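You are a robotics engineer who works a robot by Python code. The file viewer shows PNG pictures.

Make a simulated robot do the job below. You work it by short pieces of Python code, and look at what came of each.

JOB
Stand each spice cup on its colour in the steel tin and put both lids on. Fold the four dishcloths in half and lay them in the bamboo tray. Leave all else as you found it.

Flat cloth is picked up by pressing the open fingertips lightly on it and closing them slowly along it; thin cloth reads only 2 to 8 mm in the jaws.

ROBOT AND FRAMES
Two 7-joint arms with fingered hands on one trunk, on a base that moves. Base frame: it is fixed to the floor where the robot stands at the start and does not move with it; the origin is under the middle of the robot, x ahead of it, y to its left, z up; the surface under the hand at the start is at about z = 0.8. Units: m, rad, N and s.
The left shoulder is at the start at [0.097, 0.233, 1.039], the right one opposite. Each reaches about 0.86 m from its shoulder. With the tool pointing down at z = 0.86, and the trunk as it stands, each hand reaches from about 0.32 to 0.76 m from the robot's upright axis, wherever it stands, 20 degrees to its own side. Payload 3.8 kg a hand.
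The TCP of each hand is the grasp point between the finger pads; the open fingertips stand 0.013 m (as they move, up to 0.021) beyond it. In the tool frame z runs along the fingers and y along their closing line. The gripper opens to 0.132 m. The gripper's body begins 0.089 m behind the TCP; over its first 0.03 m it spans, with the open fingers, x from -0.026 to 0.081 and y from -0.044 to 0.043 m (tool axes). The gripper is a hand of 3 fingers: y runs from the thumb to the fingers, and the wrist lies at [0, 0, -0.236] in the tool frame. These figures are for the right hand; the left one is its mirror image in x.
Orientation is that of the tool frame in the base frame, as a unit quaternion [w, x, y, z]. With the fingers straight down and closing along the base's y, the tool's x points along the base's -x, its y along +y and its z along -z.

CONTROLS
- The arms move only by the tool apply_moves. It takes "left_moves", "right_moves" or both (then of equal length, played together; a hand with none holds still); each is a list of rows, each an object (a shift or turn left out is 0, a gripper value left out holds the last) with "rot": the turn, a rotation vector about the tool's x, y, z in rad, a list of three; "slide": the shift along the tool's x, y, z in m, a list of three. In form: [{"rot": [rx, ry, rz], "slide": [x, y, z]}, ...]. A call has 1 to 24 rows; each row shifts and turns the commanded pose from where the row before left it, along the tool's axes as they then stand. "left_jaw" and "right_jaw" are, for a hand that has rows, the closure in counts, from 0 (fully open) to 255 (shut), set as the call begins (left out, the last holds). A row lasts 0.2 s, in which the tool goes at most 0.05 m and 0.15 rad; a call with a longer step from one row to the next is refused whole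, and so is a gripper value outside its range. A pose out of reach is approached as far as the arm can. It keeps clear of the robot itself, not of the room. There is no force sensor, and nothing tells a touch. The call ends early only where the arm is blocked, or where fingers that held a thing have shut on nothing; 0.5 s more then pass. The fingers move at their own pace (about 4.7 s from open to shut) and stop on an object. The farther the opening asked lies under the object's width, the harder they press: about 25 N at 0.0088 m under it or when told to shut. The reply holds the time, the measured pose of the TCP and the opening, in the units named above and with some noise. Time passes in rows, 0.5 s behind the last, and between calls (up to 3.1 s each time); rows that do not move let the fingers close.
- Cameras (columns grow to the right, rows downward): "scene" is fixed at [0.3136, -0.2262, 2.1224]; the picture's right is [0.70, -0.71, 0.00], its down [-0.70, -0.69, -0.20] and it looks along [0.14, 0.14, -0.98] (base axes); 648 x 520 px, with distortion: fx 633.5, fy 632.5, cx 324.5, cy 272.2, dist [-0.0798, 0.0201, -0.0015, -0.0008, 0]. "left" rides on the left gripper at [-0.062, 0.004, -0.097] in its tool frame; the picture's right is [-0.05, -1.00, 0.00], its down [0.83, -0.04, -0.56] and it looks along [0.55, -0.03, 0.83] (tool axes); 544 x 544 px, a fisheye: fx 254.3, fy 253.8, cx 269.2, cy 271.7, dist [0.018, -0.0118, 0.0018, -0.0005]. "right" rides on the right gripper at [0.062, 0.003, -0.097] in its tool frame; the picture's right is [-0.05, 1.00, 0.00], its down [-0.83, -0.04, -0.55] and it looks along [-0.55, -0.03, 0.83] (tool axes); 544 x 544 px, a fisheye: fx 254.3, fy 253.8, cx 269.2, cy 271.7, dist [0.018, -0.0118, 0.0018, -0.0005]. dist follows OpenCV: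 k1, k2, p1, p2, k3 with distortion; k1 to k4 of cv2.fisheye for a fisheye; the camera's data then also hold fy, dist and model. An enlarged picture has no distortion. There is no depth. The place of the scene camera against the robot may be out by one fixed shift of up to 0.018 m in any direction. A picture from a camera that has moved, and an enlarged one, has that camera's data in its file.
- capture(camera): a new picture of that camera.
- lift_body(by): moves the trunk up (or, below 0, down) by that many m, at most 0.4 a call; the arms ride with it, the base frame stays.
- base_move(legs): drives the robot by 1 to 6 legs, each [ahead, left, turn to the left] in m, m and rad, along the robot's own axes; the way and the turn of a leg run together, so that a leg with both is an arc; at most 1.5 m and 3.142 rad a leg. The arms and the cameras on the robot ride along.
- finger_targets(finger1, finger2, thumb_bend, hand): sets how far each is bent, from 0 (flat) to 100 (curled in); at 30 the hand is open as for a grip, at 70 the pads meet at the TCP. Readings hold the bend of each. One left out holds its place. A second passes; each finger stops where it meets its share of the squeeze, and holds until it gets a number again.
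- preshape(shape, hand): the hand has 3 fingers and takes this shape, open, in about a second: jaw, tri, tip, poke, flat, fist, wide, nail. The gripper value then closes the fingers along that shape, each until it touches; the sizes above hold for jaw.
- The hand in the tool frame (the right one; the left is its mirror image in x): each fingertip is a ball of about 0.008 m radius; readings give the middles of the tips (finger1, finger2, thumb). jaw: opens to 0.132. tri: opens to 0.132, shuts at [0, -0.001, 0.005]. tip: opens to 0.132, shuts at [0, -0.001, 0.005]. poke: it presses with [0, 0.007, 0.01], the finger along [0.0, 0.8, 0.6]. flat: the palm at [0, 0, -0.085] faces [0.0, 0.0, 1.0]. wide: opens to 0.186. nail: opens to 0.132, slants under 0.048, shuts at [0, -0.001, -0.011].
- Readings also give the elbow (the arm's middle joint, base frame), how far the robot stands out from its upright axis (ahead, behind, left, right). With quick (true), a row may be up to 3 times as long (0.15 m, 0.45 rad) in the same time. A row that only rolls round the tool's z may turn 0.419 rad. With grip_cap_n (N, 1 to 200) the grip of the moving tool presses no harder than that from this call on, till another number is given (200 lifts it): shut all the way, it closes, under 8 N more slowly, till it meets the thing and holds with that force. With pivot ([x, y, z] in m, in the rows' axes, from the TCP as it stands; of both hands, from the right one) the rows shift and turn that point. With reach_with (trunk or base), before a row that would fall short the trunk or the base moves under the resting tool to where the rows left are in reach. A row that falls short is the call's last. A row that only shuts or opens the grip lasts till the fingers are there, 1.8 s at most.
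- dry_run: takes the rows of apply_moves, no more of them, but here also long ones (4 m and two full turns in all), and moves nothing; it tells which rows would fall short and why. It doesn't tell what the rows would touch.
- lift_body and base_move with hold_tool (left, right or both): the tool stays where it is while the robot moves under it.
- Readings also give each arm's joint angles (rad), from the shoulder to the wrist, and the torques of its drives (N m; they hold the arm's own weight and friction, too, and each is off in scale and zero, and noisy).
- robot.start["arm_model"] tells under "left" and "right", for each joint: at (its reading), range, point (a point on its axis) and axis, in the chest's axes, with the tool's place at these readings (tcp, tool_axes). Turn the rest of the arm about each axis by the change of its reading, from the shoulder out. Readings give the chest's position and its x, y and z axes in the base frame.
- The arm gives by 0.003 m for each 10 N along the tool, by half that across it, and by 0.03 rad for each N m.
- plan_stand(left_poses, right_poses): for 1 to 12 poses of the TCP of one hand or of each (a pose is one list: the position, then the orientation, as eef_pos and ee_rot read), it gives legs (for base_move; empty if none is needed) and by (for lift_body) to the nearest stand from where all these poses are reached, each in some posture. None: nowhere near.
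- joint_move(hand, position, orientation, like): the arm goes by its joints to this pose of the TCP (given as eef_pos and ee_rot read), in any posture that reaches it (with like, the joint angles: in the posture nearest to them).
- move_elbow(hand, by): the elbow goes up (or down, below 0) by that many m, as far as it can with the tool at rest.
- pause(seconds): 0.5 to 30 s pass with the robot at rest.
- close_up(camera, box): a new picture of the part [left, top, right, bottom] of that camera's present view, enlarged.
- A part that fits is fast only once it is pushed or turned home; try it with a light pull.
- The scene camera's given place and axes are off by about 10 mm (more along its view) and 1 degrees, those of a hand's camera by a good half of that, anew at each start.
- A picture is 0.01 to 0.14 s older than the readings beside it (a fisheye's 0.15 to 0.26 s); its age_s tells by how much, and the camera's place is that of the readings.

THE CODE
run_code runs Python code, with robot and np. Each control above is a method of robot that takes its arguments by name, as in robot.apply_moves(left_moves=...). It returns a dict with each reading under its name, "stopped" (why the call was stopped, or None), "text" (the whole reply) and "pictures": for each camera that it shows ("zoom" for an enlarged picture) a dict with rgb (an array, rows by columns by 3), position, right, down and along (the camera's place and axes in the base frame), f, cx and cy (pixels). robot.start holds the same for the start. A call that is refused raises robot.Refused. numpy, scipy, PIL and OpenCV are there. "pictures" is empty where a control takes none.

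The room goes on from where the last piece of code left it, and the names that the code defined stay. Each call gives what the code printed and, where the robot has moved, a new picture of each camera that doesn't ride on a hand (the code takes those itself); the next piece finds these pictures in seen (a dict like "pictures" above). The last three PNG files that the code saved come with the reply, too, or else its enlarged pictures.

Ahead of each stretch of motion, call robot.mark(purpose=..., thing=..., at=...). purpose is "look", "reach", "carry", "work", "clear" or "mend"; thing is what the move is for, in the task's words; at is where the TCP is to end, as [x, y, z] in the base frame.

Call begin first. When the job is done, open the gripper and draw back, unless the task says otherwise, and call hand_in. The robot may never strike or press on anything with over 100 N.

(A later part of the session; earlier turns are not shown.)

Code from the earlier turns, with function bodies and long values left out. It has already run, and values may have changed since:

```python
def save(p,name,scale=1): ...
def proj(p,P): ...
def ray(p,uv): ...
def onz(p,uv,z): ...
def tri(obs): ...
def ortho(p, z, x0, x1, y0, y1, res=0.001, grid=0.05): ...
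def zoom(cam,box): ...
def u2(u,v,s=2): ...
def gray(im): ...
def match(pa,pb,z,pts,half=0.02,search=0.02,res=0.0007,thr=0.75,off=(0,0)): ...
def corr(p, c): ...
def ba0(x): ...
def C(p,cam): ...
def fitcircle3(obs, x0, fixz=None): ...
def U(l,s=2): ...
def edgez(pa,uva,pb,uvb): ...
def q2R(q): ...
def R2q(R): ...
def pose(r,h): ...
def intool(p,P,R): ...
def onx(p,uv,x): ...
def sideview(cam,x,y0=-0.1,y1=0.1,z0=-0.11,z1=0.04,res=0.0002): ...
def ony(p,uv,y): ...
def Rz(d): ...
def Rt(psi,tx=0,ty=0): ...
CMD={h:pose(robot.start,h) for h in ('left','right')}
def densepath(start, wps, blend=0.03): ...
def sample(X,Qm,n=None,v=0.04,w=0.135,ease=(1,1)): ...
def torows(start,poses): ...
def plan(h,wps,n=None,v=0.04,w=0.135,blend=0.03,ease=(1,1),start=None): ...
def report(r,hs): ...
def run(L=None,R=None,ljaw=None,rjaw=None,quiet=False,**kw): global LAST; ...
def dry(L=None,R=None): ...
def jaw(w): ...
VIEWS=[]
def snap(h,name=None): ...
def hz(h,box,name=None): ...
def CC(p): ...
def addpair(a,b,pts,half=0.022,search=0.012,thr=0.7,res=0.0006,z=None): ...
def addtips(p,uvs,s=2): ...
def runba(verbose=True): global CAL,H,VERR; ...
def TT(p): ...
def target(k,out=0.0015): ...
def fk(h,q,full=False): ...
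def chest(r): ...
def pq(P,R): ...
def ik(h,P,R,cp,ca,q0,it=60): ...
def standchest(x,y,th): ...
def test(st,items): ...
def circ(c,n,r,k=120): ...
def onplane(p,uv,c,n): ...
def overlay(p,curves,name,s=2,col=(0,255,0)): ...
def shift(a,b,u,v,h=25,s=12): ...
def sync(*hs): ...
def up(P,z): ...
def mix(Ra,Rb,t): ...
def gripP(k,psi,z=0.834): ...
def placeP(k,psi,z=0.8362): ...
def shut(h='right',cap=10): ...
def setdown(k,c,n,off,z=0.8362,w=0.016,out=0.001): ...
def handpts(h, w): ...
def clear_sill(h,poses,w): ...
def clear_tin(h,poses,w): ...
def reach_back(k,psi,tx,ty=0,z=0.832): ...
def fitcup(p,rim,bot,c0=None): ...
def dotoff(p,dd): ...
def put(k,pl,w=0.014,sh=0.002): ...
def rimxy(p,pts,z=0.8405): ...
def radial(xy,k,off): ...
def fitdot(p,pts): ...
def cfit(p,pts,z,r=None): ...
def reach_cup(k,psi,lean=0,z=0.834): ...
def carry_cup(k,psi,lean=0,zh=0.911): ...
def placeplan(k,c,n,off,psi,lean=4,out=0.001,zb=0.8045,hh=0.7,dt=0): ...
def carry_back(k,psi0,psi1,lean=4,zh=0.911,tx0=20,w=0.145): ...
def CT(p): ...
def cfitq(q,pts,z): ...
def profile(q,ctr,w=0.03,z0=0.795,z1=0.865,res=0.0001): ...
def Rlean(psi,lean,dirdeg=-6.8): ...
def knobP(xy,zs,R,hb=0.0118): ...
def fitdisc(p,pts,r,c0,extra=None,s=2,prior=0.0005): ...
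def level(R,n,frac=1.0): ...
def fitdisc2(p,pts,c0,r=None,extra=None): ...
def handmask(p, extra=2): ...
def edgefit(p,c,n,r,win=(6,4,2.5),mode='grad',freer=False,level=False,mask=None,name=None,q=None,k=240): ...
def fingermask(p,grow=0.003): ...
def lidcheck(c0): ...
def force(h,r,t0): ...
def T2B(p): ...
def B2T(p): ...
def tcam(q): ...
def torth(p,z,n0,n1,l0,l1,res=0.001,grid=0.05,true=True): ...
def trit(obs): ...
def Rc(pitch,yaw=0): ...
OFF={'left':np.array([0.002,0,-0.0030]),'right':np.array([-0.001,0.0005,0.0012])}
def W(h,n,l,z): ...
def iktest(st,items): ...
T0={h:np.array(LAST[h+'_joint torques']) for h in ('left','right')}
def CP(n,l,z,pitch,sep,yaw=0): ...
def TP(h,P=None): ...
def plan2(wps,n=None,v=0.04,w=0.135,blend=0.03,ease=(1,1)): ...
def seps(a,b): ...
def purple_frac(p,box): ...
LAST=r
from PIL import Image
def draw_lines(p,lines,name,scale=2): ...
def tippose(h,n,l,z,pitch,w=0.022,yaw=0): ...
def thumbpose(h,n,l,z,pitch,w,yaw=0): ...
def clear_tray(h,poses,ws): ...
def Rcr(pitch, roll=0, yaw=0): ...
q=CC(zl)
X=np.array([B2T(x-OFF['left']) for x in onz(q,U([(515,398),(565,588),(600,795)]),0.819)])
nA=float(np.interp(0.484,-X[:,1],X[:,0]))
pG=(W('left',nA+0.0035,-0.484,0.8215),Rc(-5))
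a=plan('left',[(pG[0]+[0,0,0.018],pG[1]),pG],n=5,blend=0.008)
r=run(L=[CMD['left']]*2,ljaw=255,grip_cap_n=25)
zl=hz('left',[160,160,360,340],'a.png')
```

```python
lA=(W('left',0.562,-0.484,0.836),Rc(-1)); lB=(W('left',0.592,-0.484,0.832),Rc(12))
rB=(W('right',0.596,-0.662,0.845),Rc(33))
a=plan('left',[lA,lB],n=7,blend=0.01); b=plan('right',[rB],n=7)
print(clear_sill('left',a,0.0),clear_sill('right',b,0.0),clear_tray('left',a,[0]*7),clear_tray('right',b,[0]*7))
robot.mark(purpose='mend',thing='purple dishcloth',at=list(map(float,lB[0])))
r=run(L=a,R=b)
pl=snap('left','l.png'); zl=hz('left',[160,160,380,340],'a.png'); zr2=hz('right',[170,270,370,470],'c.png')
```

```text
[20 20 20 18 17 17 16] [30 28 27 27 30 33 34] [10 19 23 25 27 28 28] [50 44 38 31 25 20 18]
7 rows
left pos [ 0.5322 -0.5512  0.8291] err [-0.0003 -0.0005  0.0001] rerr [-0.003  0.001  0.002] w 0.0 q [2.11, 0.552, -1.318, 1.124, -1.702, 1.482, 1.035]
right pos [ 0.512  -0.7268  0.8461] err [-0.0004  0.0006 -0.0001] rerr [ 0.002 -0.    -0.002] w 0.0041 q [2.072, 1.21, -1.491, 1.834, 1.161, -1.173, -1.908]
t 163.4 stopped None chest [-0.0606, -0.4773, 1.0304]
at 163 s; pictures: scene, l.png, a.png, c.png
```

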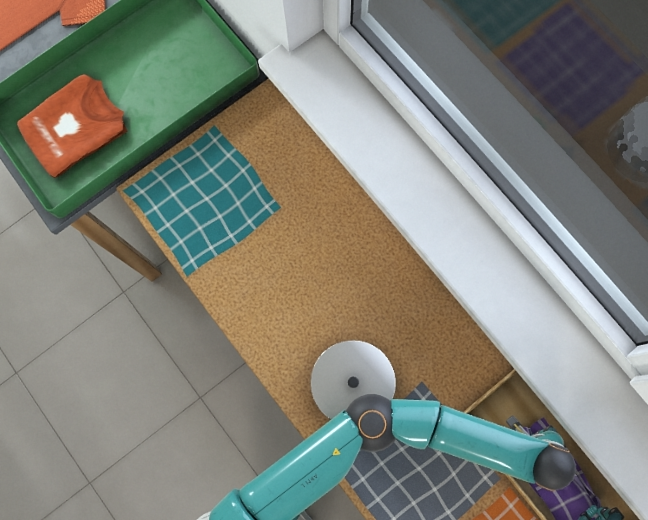

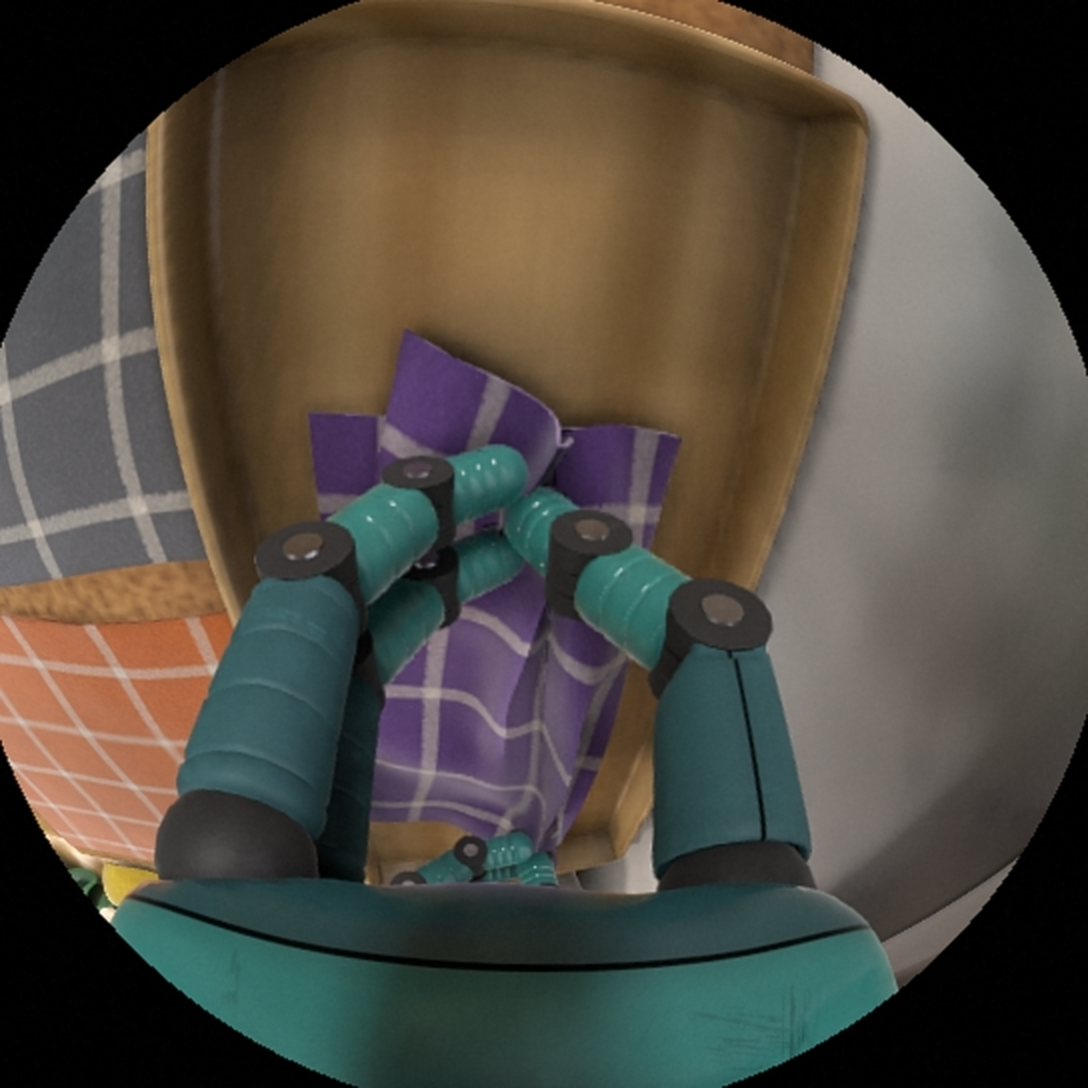

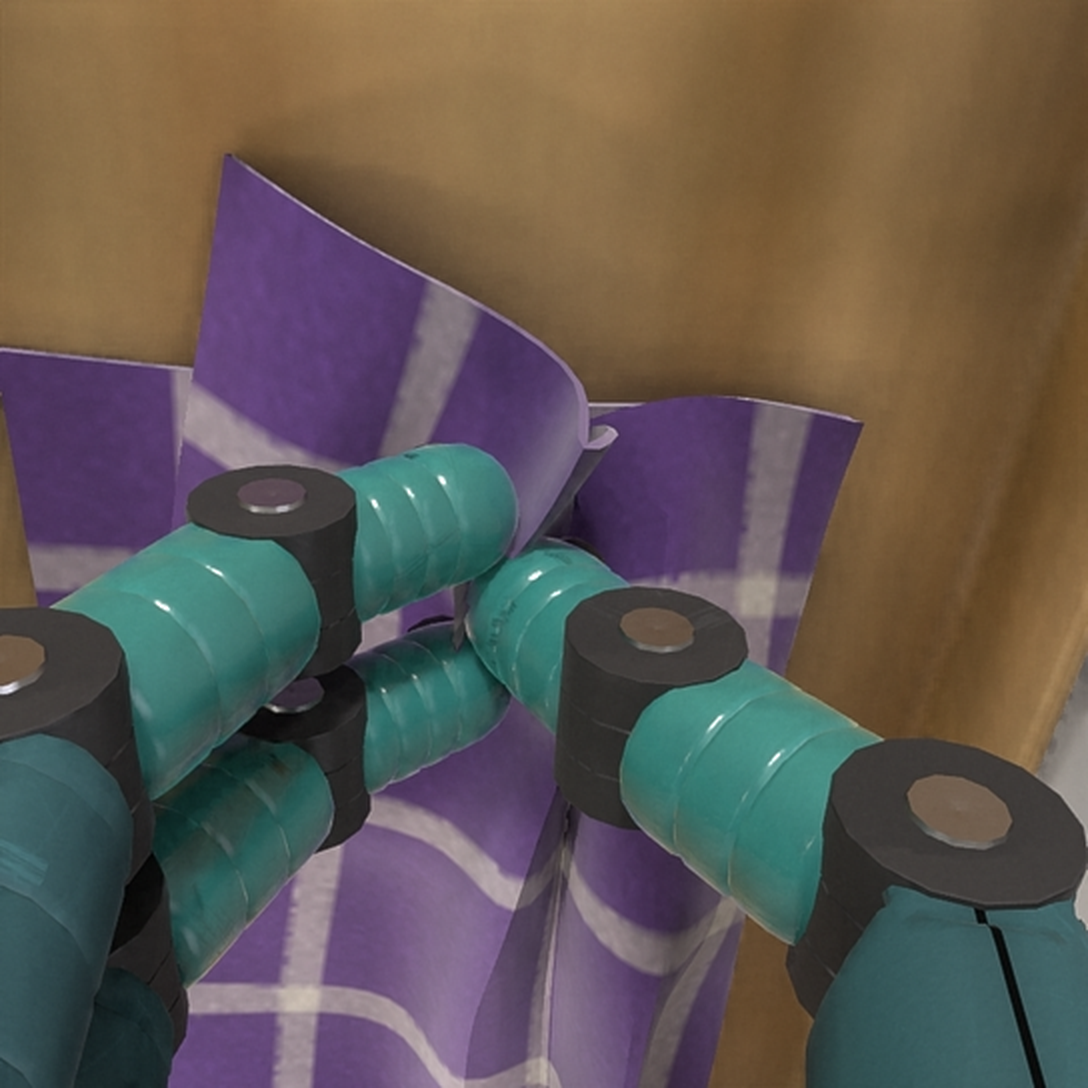

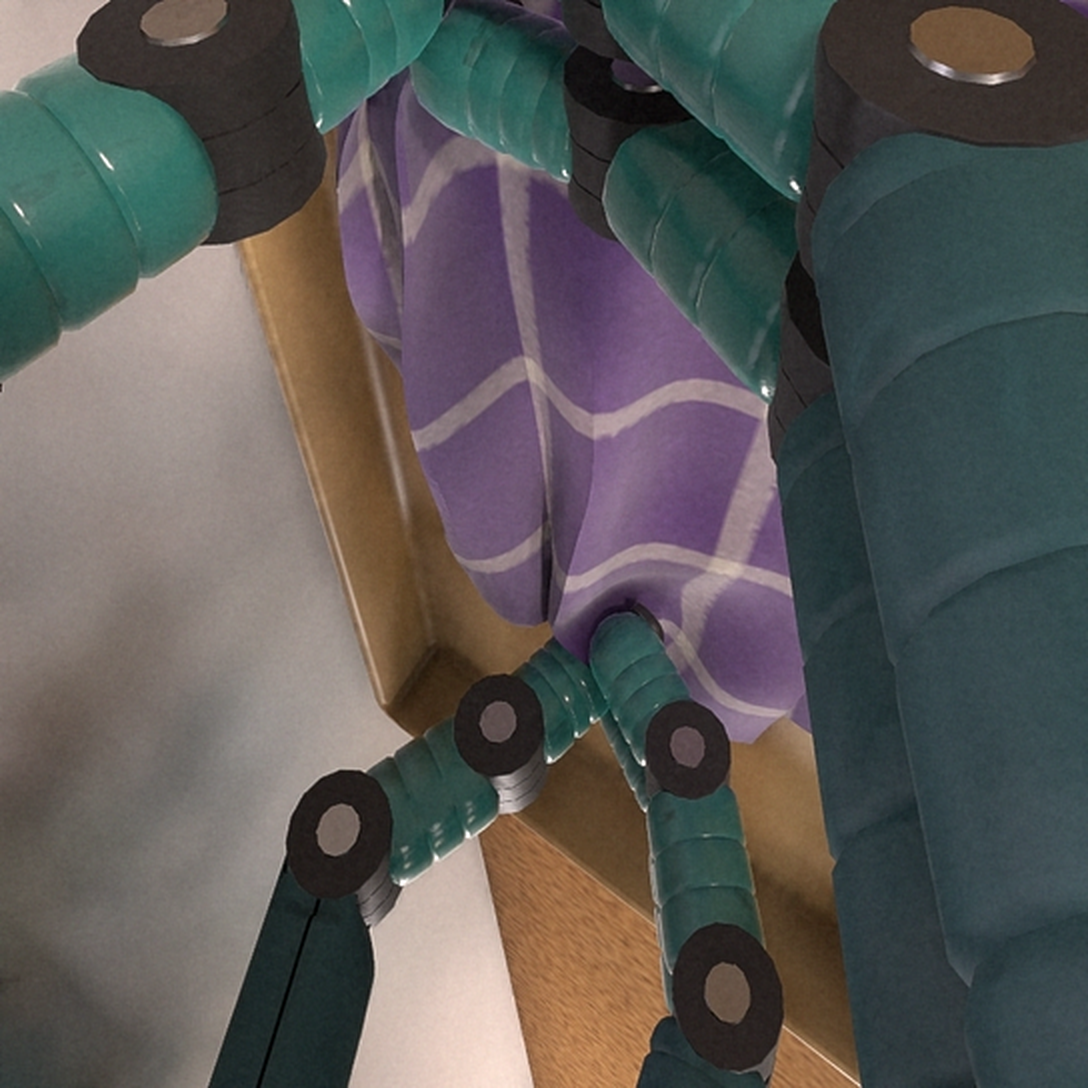

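```python
lC=(W('left',0.588,-0.484,0.8265),Rc(12)); lD=(W('left',0.597,-0.486,0.856),Rc(22))
a=[lC,lC,lC]+plan('left',[(lC[0]+[0,0,0.018],Rc(15)),lD],n=4,start=lC,blend=0.008)
print(clear_sill('left',a,0.022))
robot.mark(purpose='mend',thing='purple dishcloth',at=list(map(float,lD[0])))
r=run(L=a,ljaw=jaw(0.022))
pl=snap('left','l.png'); zl=hz('left',[140,150,370,350],'a.png'); zr2=hz('right',[170,270,370,470],'c.png')
```

```text
[22 22 22 23 22 18 17]
7 rows
left pos [ 0.5363 -0.5535  0.8536] err [-0.001  -0.0002  0.0006] rerr [-0.001  0.001  0.   ] w 0.0225 q [2.136, 0.623, -1.342, 1.323, -1.833, 1.429, 1.185]
t 165.1 stopped None chest [-0.0606, -0.4773, 1.0304]
at 165 s; pictures: scene, l.png, a.png, c.png
```

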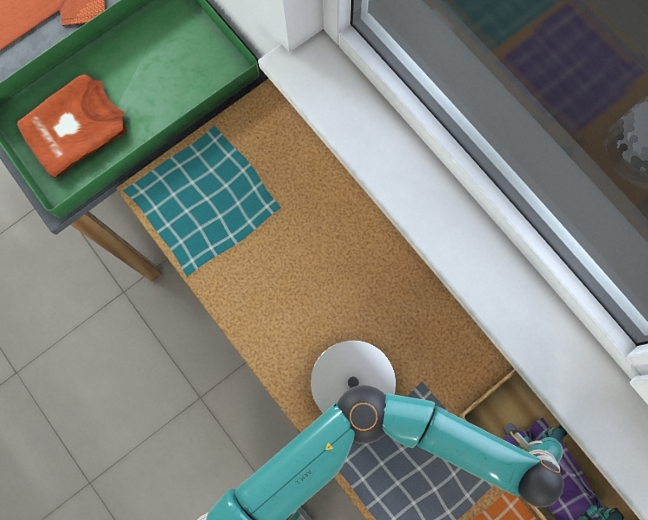

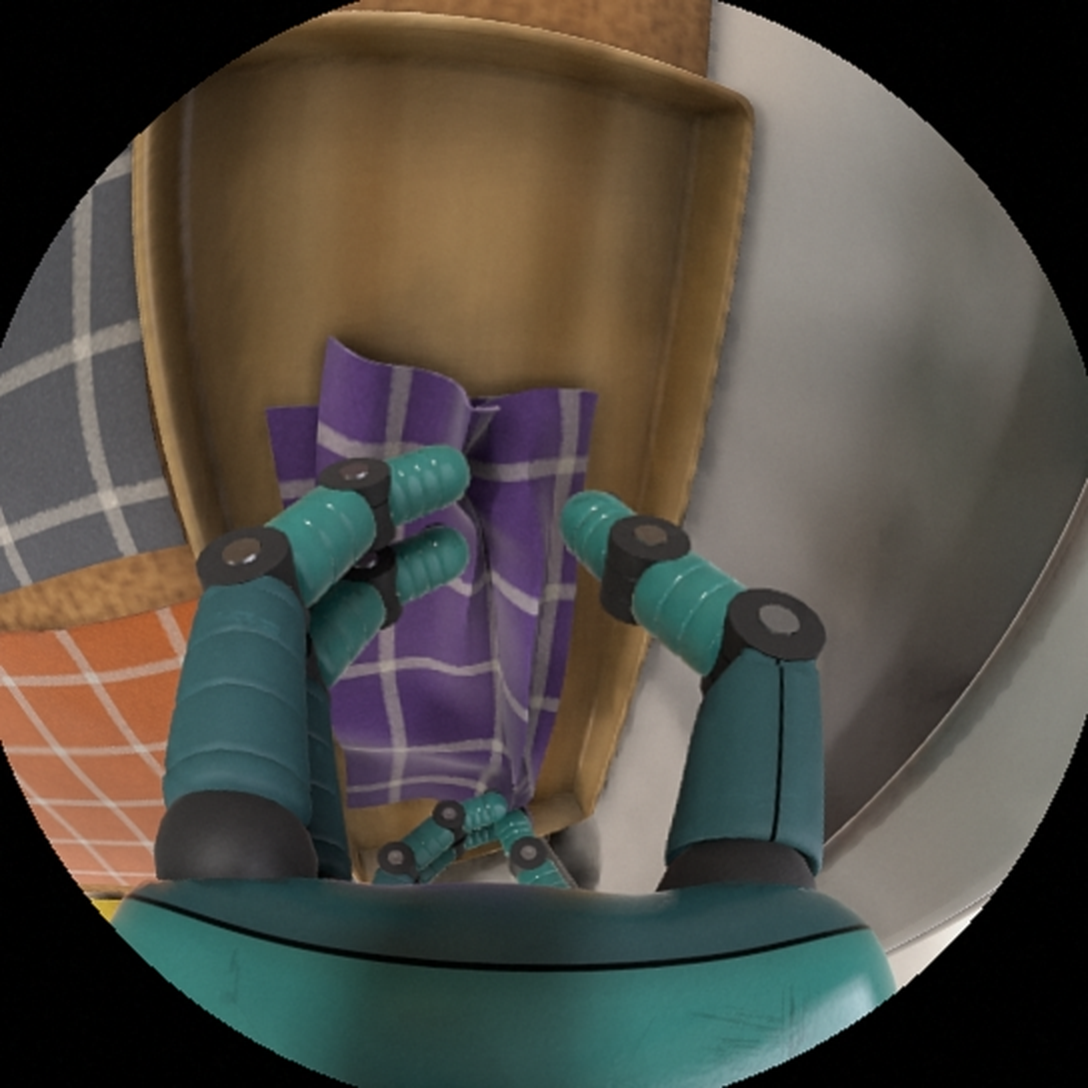

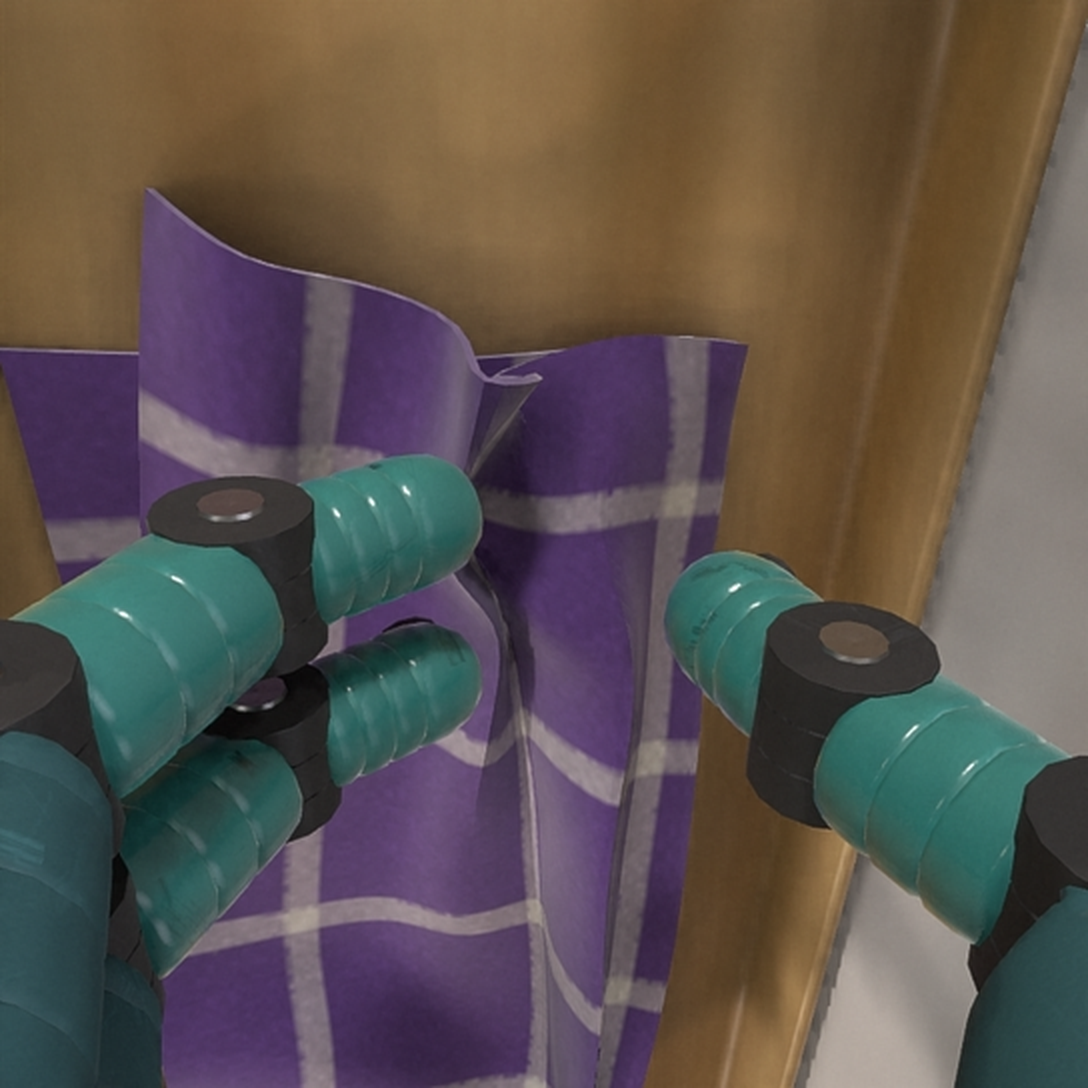

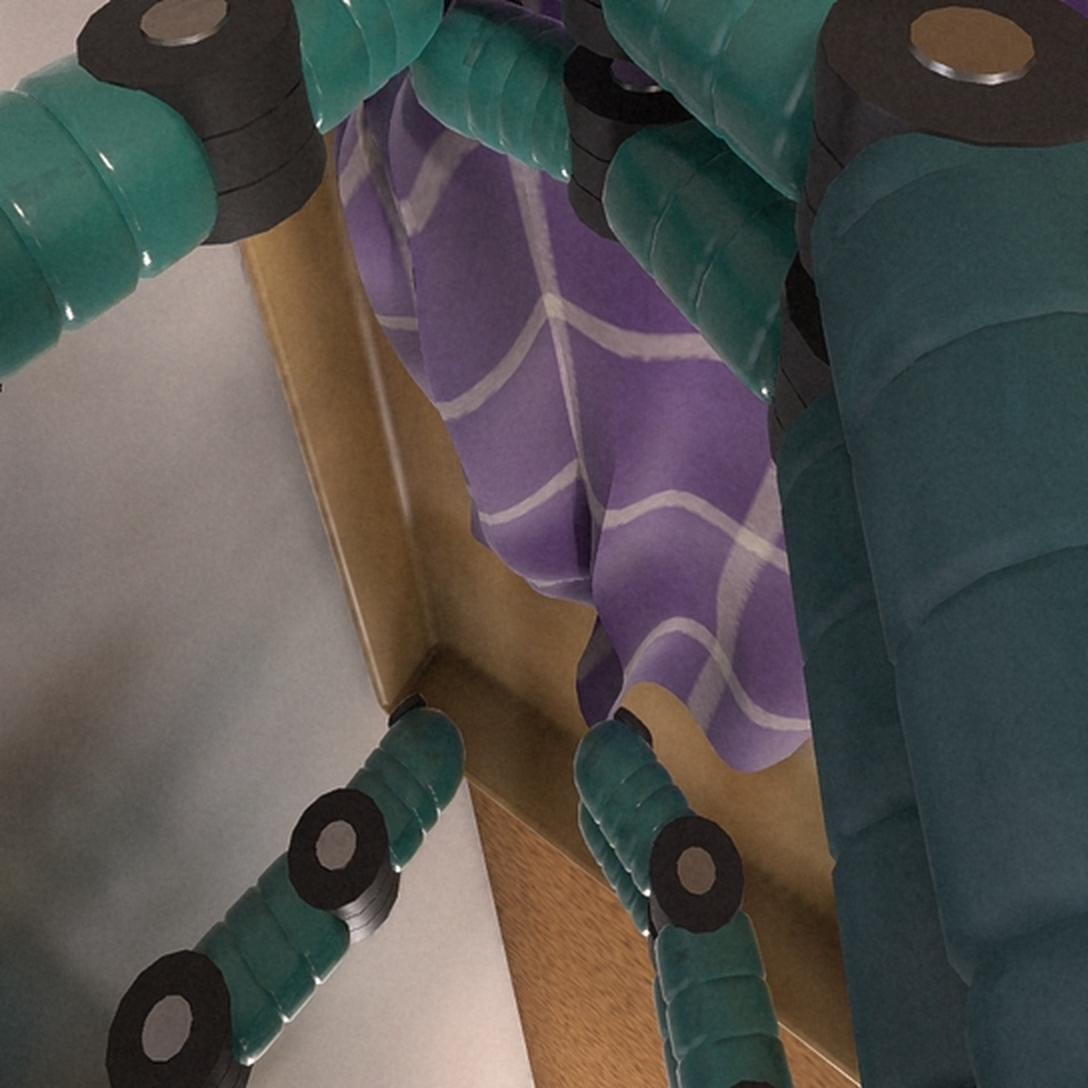

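```python
zl=hz('left',[190,190,290,310],'a.png'); zr2=hz('right',[245,360,325,440],'c.png'); print(LAST['left_fingertips'],LAST['left_bend'])
z=zoom('scene',[490,400,600,500]); z['hand']='scene'; save(z,'z.png',1.5)
```

```text
[[-0.0124, 0.0189, 0.0061], [0.0129, 0.0195, 0.0059], [0.0, -0.0193, 0.0038]] [63.0, 63.0, 63.0]
at 165 s; pictures: a.png, c.png, z.png
```

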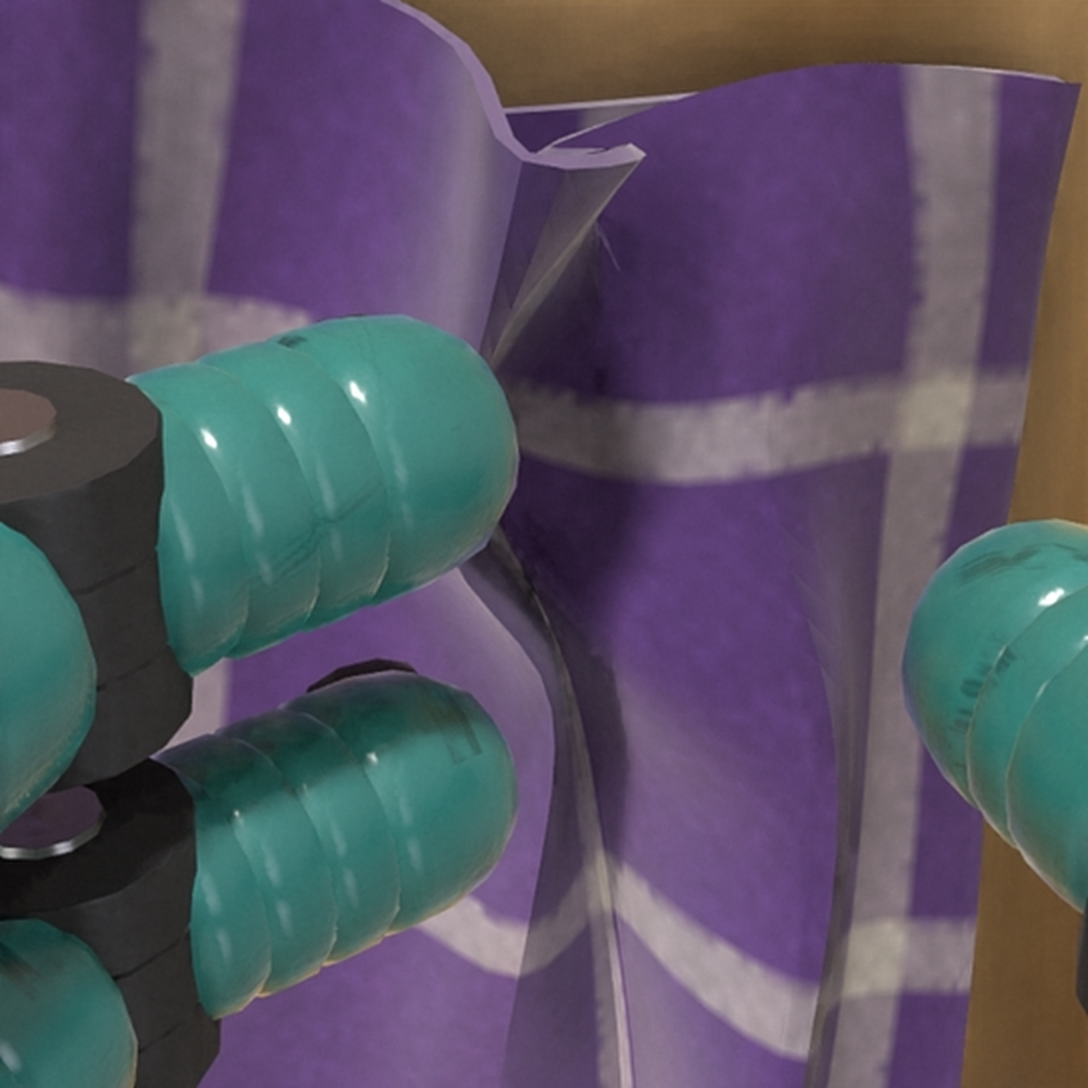

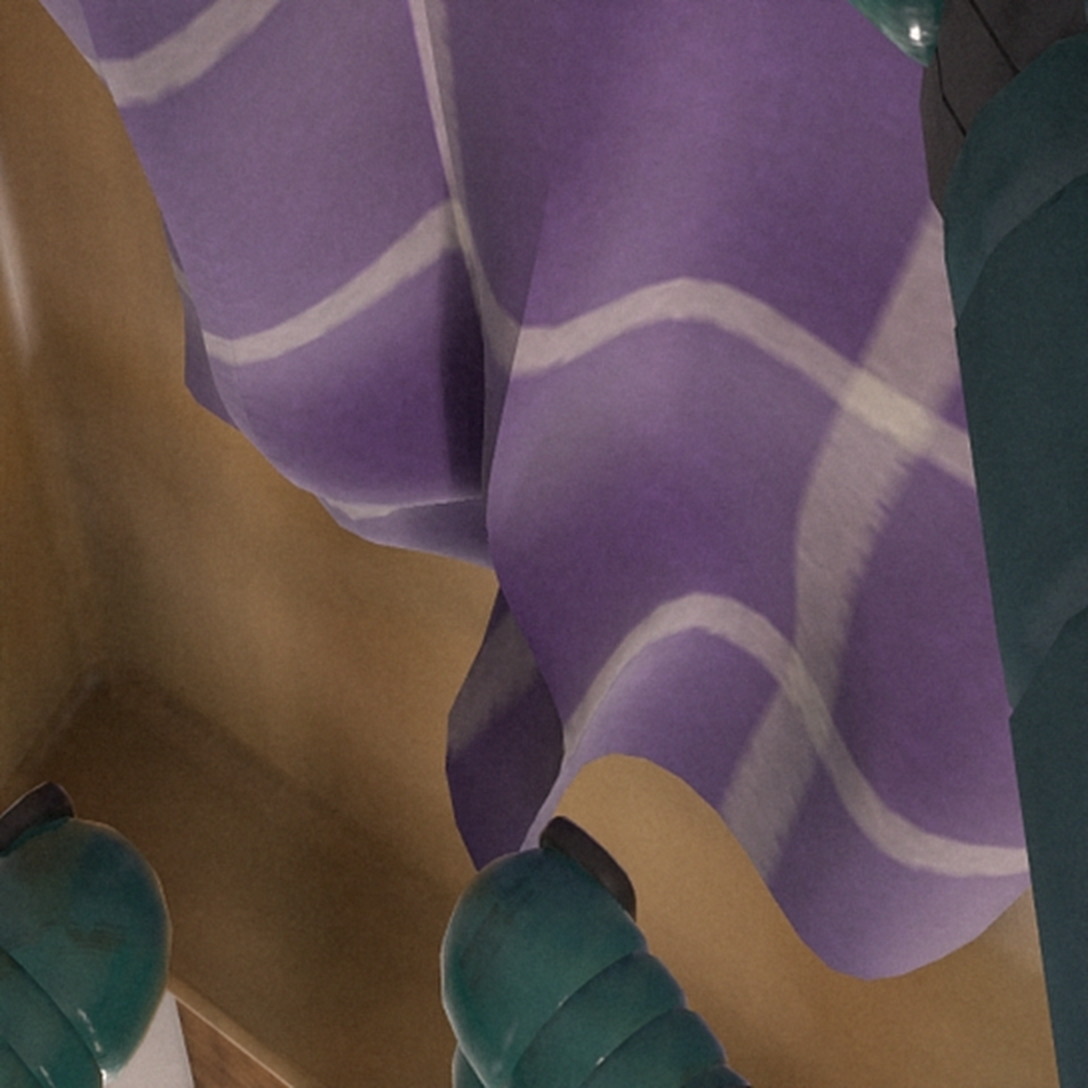

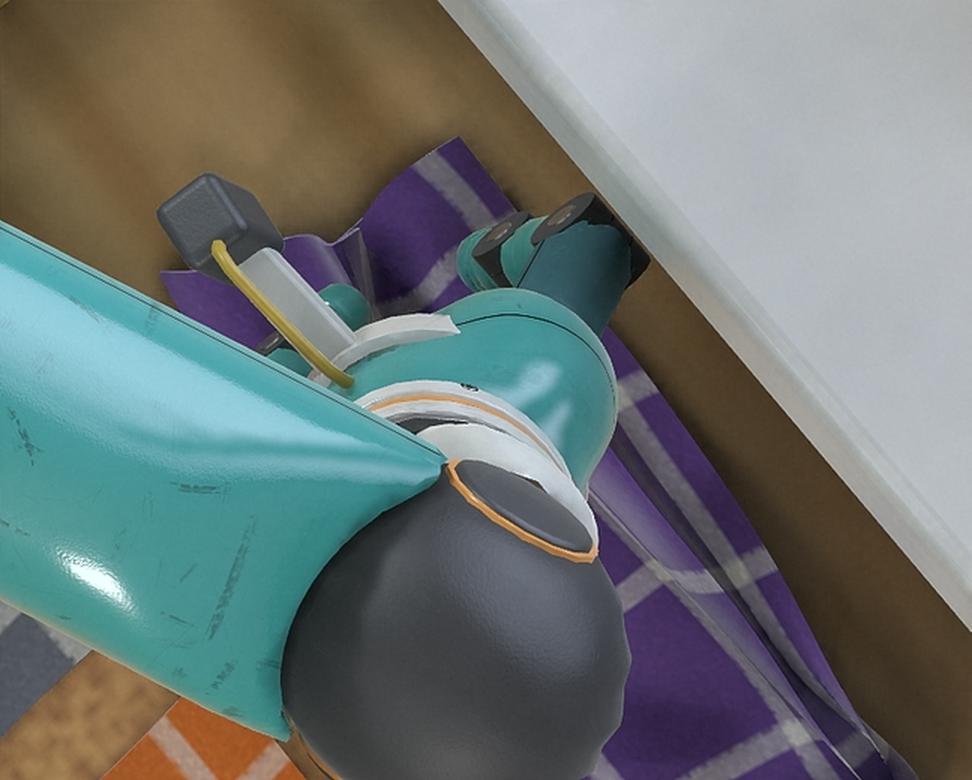

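```python
lE=(W('left',0.598,-0.462,0.852),Rc(22))
a=plan('left',[lE],n=4)
T0['left']=np.array(LAST['left_joint torques'])
robot.mark(purpose='mend',thing='purple dishcloth',at=list(map(float,lE[0])))
r=run(L=a); print(force('left',r,T0['left']),r['right_gripper_width'])
pl=snap('left','l.png'); zl=hz('left',[140,150,370,350],'a.png'); zr2=hz('right',[170,270,370,470],'c.png')
```

```text
4 rows
left pos [ 0.5405 -0.5292  0.8494] err [-0.0006  0.0004  0.0004] rerr [-0.004  0.001 -0.   ] w 0.0225 q [2.112, 0.689, -1.339, 1.379, -1.836, 1.419, 1.175]
t 166.2 stopped None chest [-0.0606, -0.4772, 1.0304]
[ 0.1 -1.2 -0.4] 0.0041
at 166 s; pictures: scene, l.png, a.png, c.png
```

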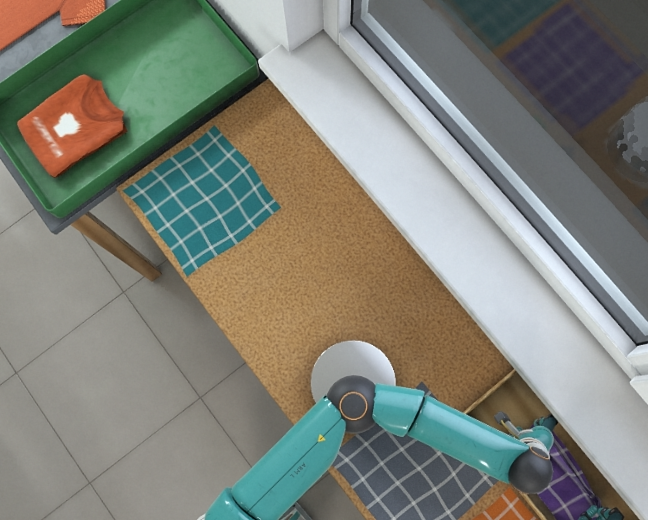

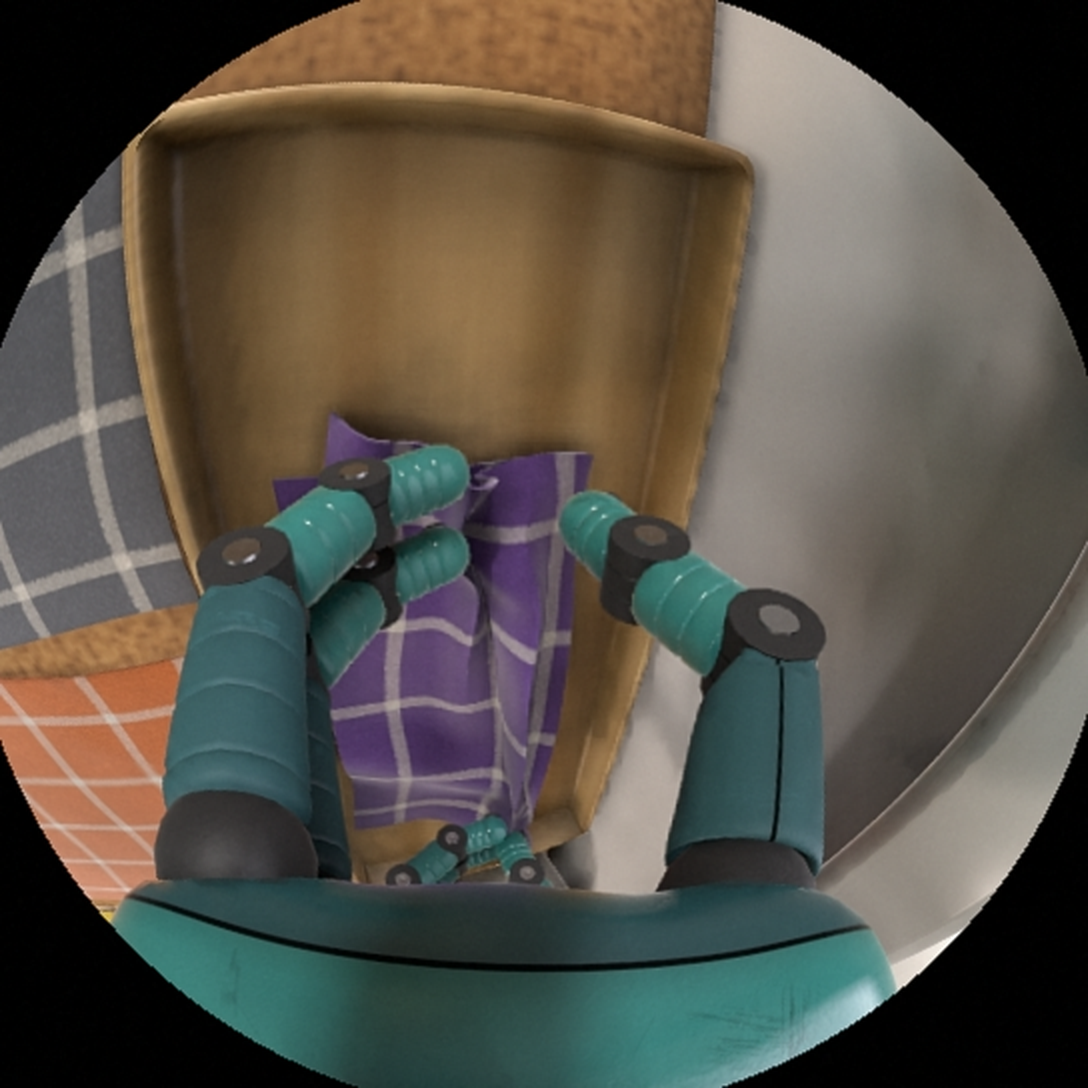

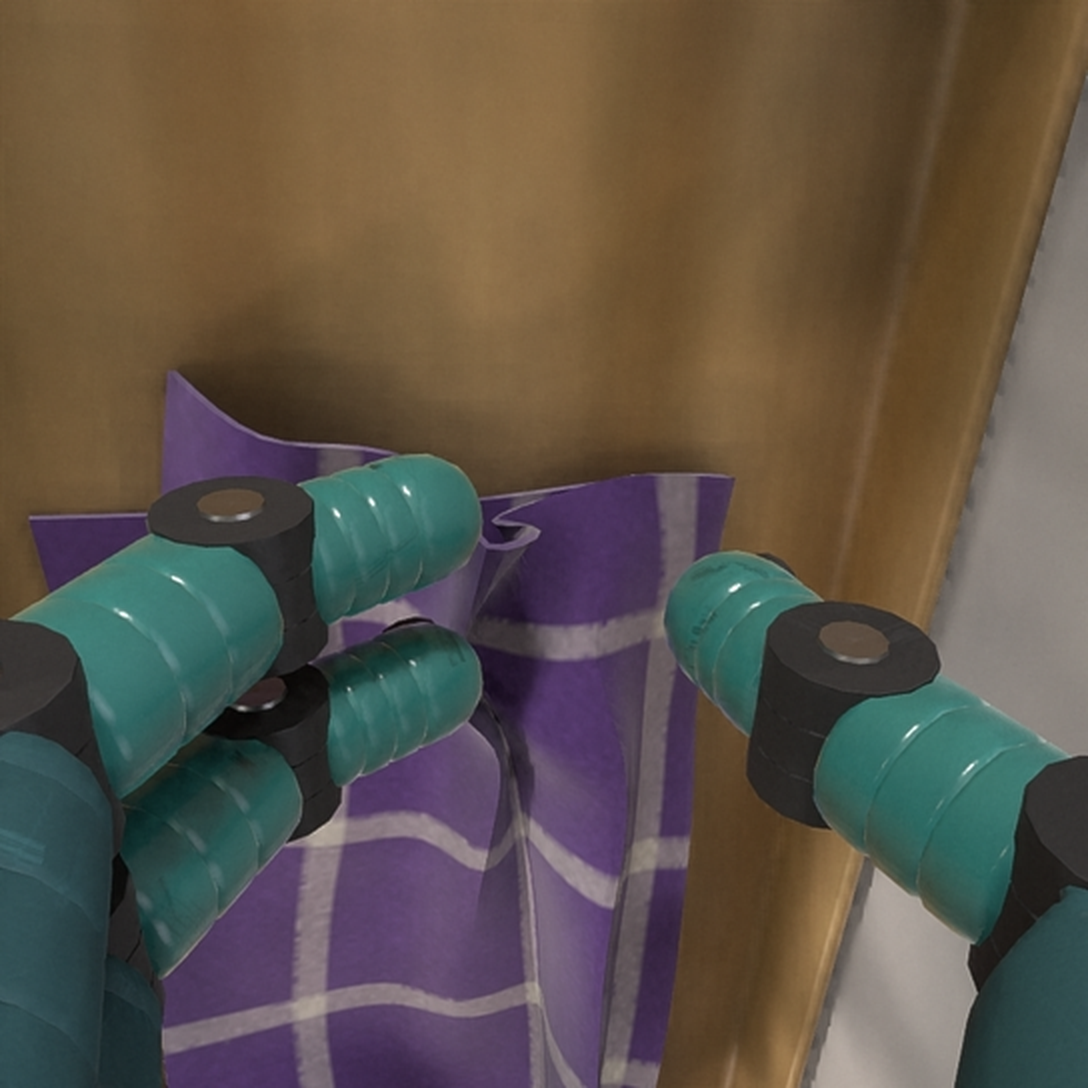

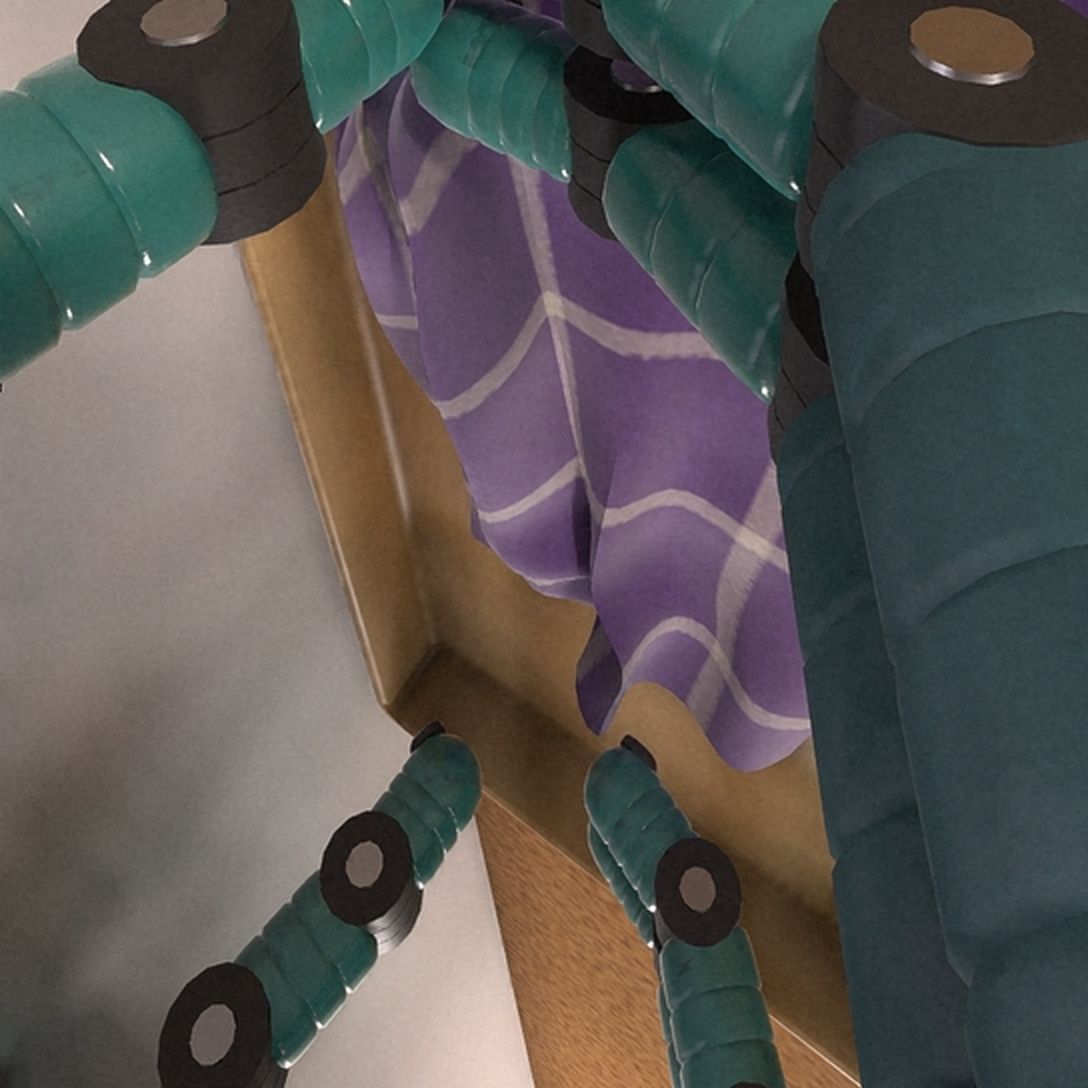

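```python
LV=[v for v in VIEWS if v['hand']=='left']; vA,vB=LV[-2],LV[-1]
for nm,a_,b_ in (('top corner',(332,338),(332,412)),('bottom corner',(266,408),(274,480)),('crease',(598,392),(592,453)),('ridge end',(499,407),(498,478)),('near ridge@2nd stripe',(536,608),(536,660)),('cross -93 x 1st',(395,450),(392,505)),('mid x 1st',(567,467),(556,530))):
    X,e=tri([(CC(vA),U([a_])),(CC(vB),U([b_]))]); print(nm,np.round(B2T(X-OFF['left']),4),np.round(e,4))
z=zoom('scene',[500,400,630,520]); z['hand']='scene'; save(z,'z.png',1.5)
pr=snap('right','r.png')
```

```text
top corner [ 0.5575 -0.4497  0.7821] [0.0003 0.0003]
bottom corner [ 0.5337 -0.4697  0.7858] [0.0003 0.0003]
crease [ 0.6563 -0.4752  0.7866] [0.0002 0.0002]
ridge end [ 0.6109 -0.4741  0.8004] [0.0003 0.0003]
near ridge@2nd stripe [ 0.6228 -0.5516  0.8182] [0.0008 0.0008]
cross -93 x 1st [ 0.5797 -0.5061  0.7517] [0.0011 0.0011]
mid x 1st [ 0.6344 -0.4968  0.806 ] [0.0012 0.0012]
at 166 s; pictures: z.png, r.png
```

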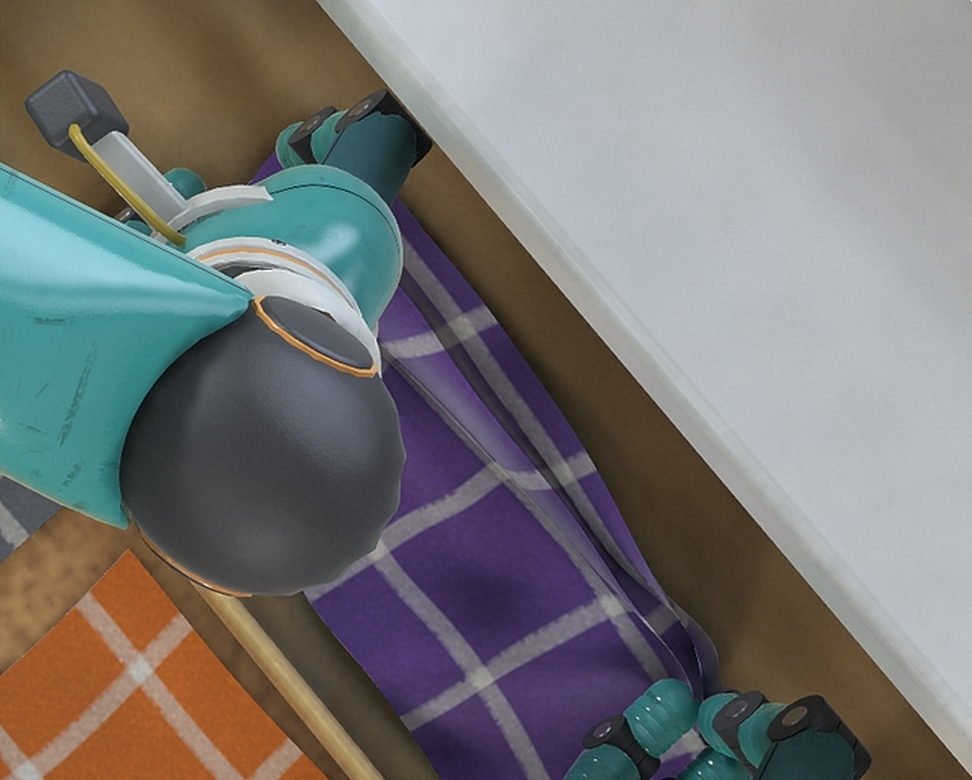

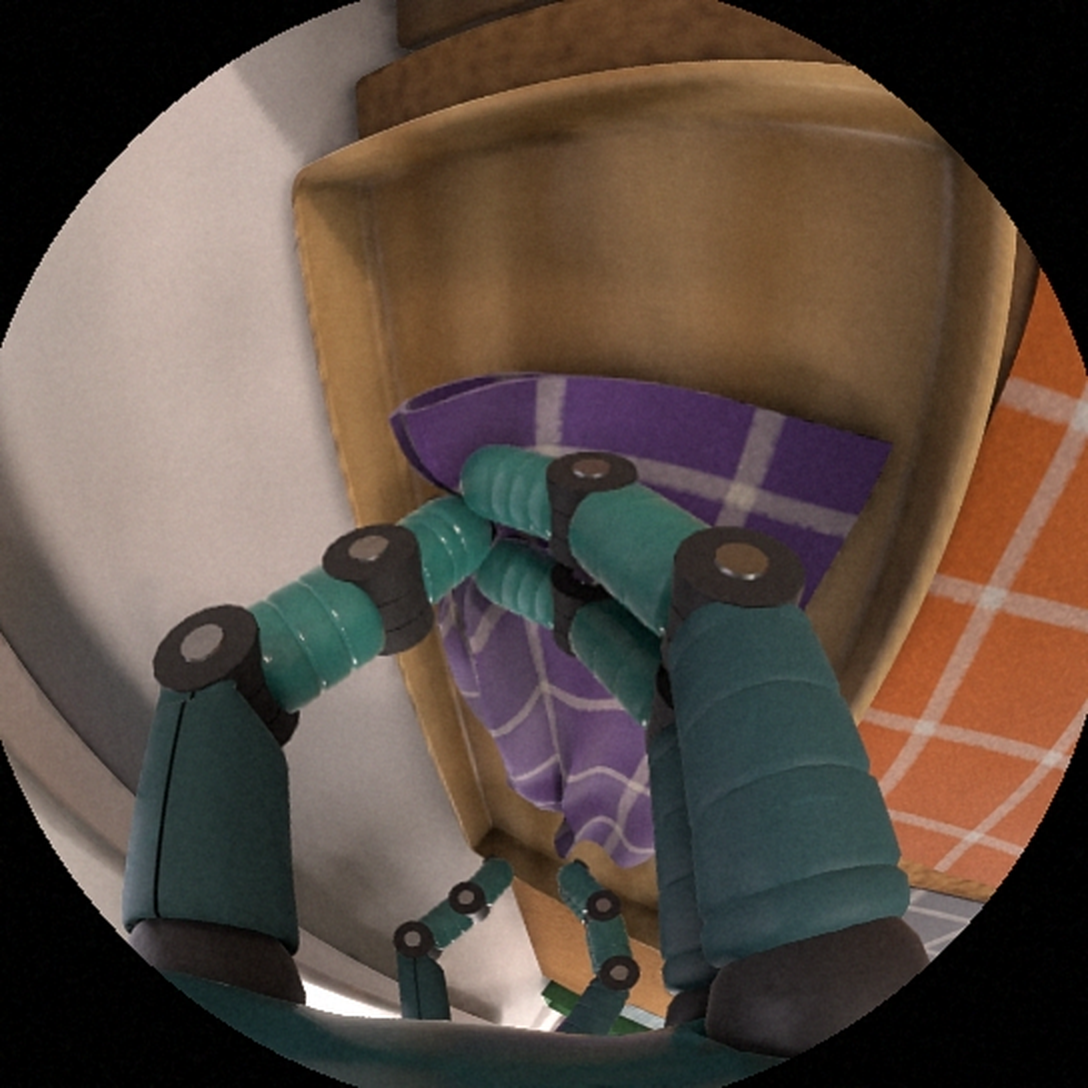

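```python
zl=hz('left',[190,210,320,400],'a.png')
q=CC(zl); q2=dict(q); q2['position']=q['position']-OFF['left']
ims=[ortho(tcam(q2),zz,0.55,0.67,-0.62,-0.44,0.0002,0.01) for zz in (0.823,)]
Image.fromarray(np.vstack(ims)).save('o.png')
o2=ortho(tcam(CT(z)),0.823,0.55,0.67,-0.68,-0.50,0.0002,0.01); Image.fromarray(o2).save('o2.png')
print(B2T(q2['position']))
```

```text
[ 0.55755716 -0.3943498   0.95144287]
at 166 s; pictures: a.png, o.png, o2.png
```

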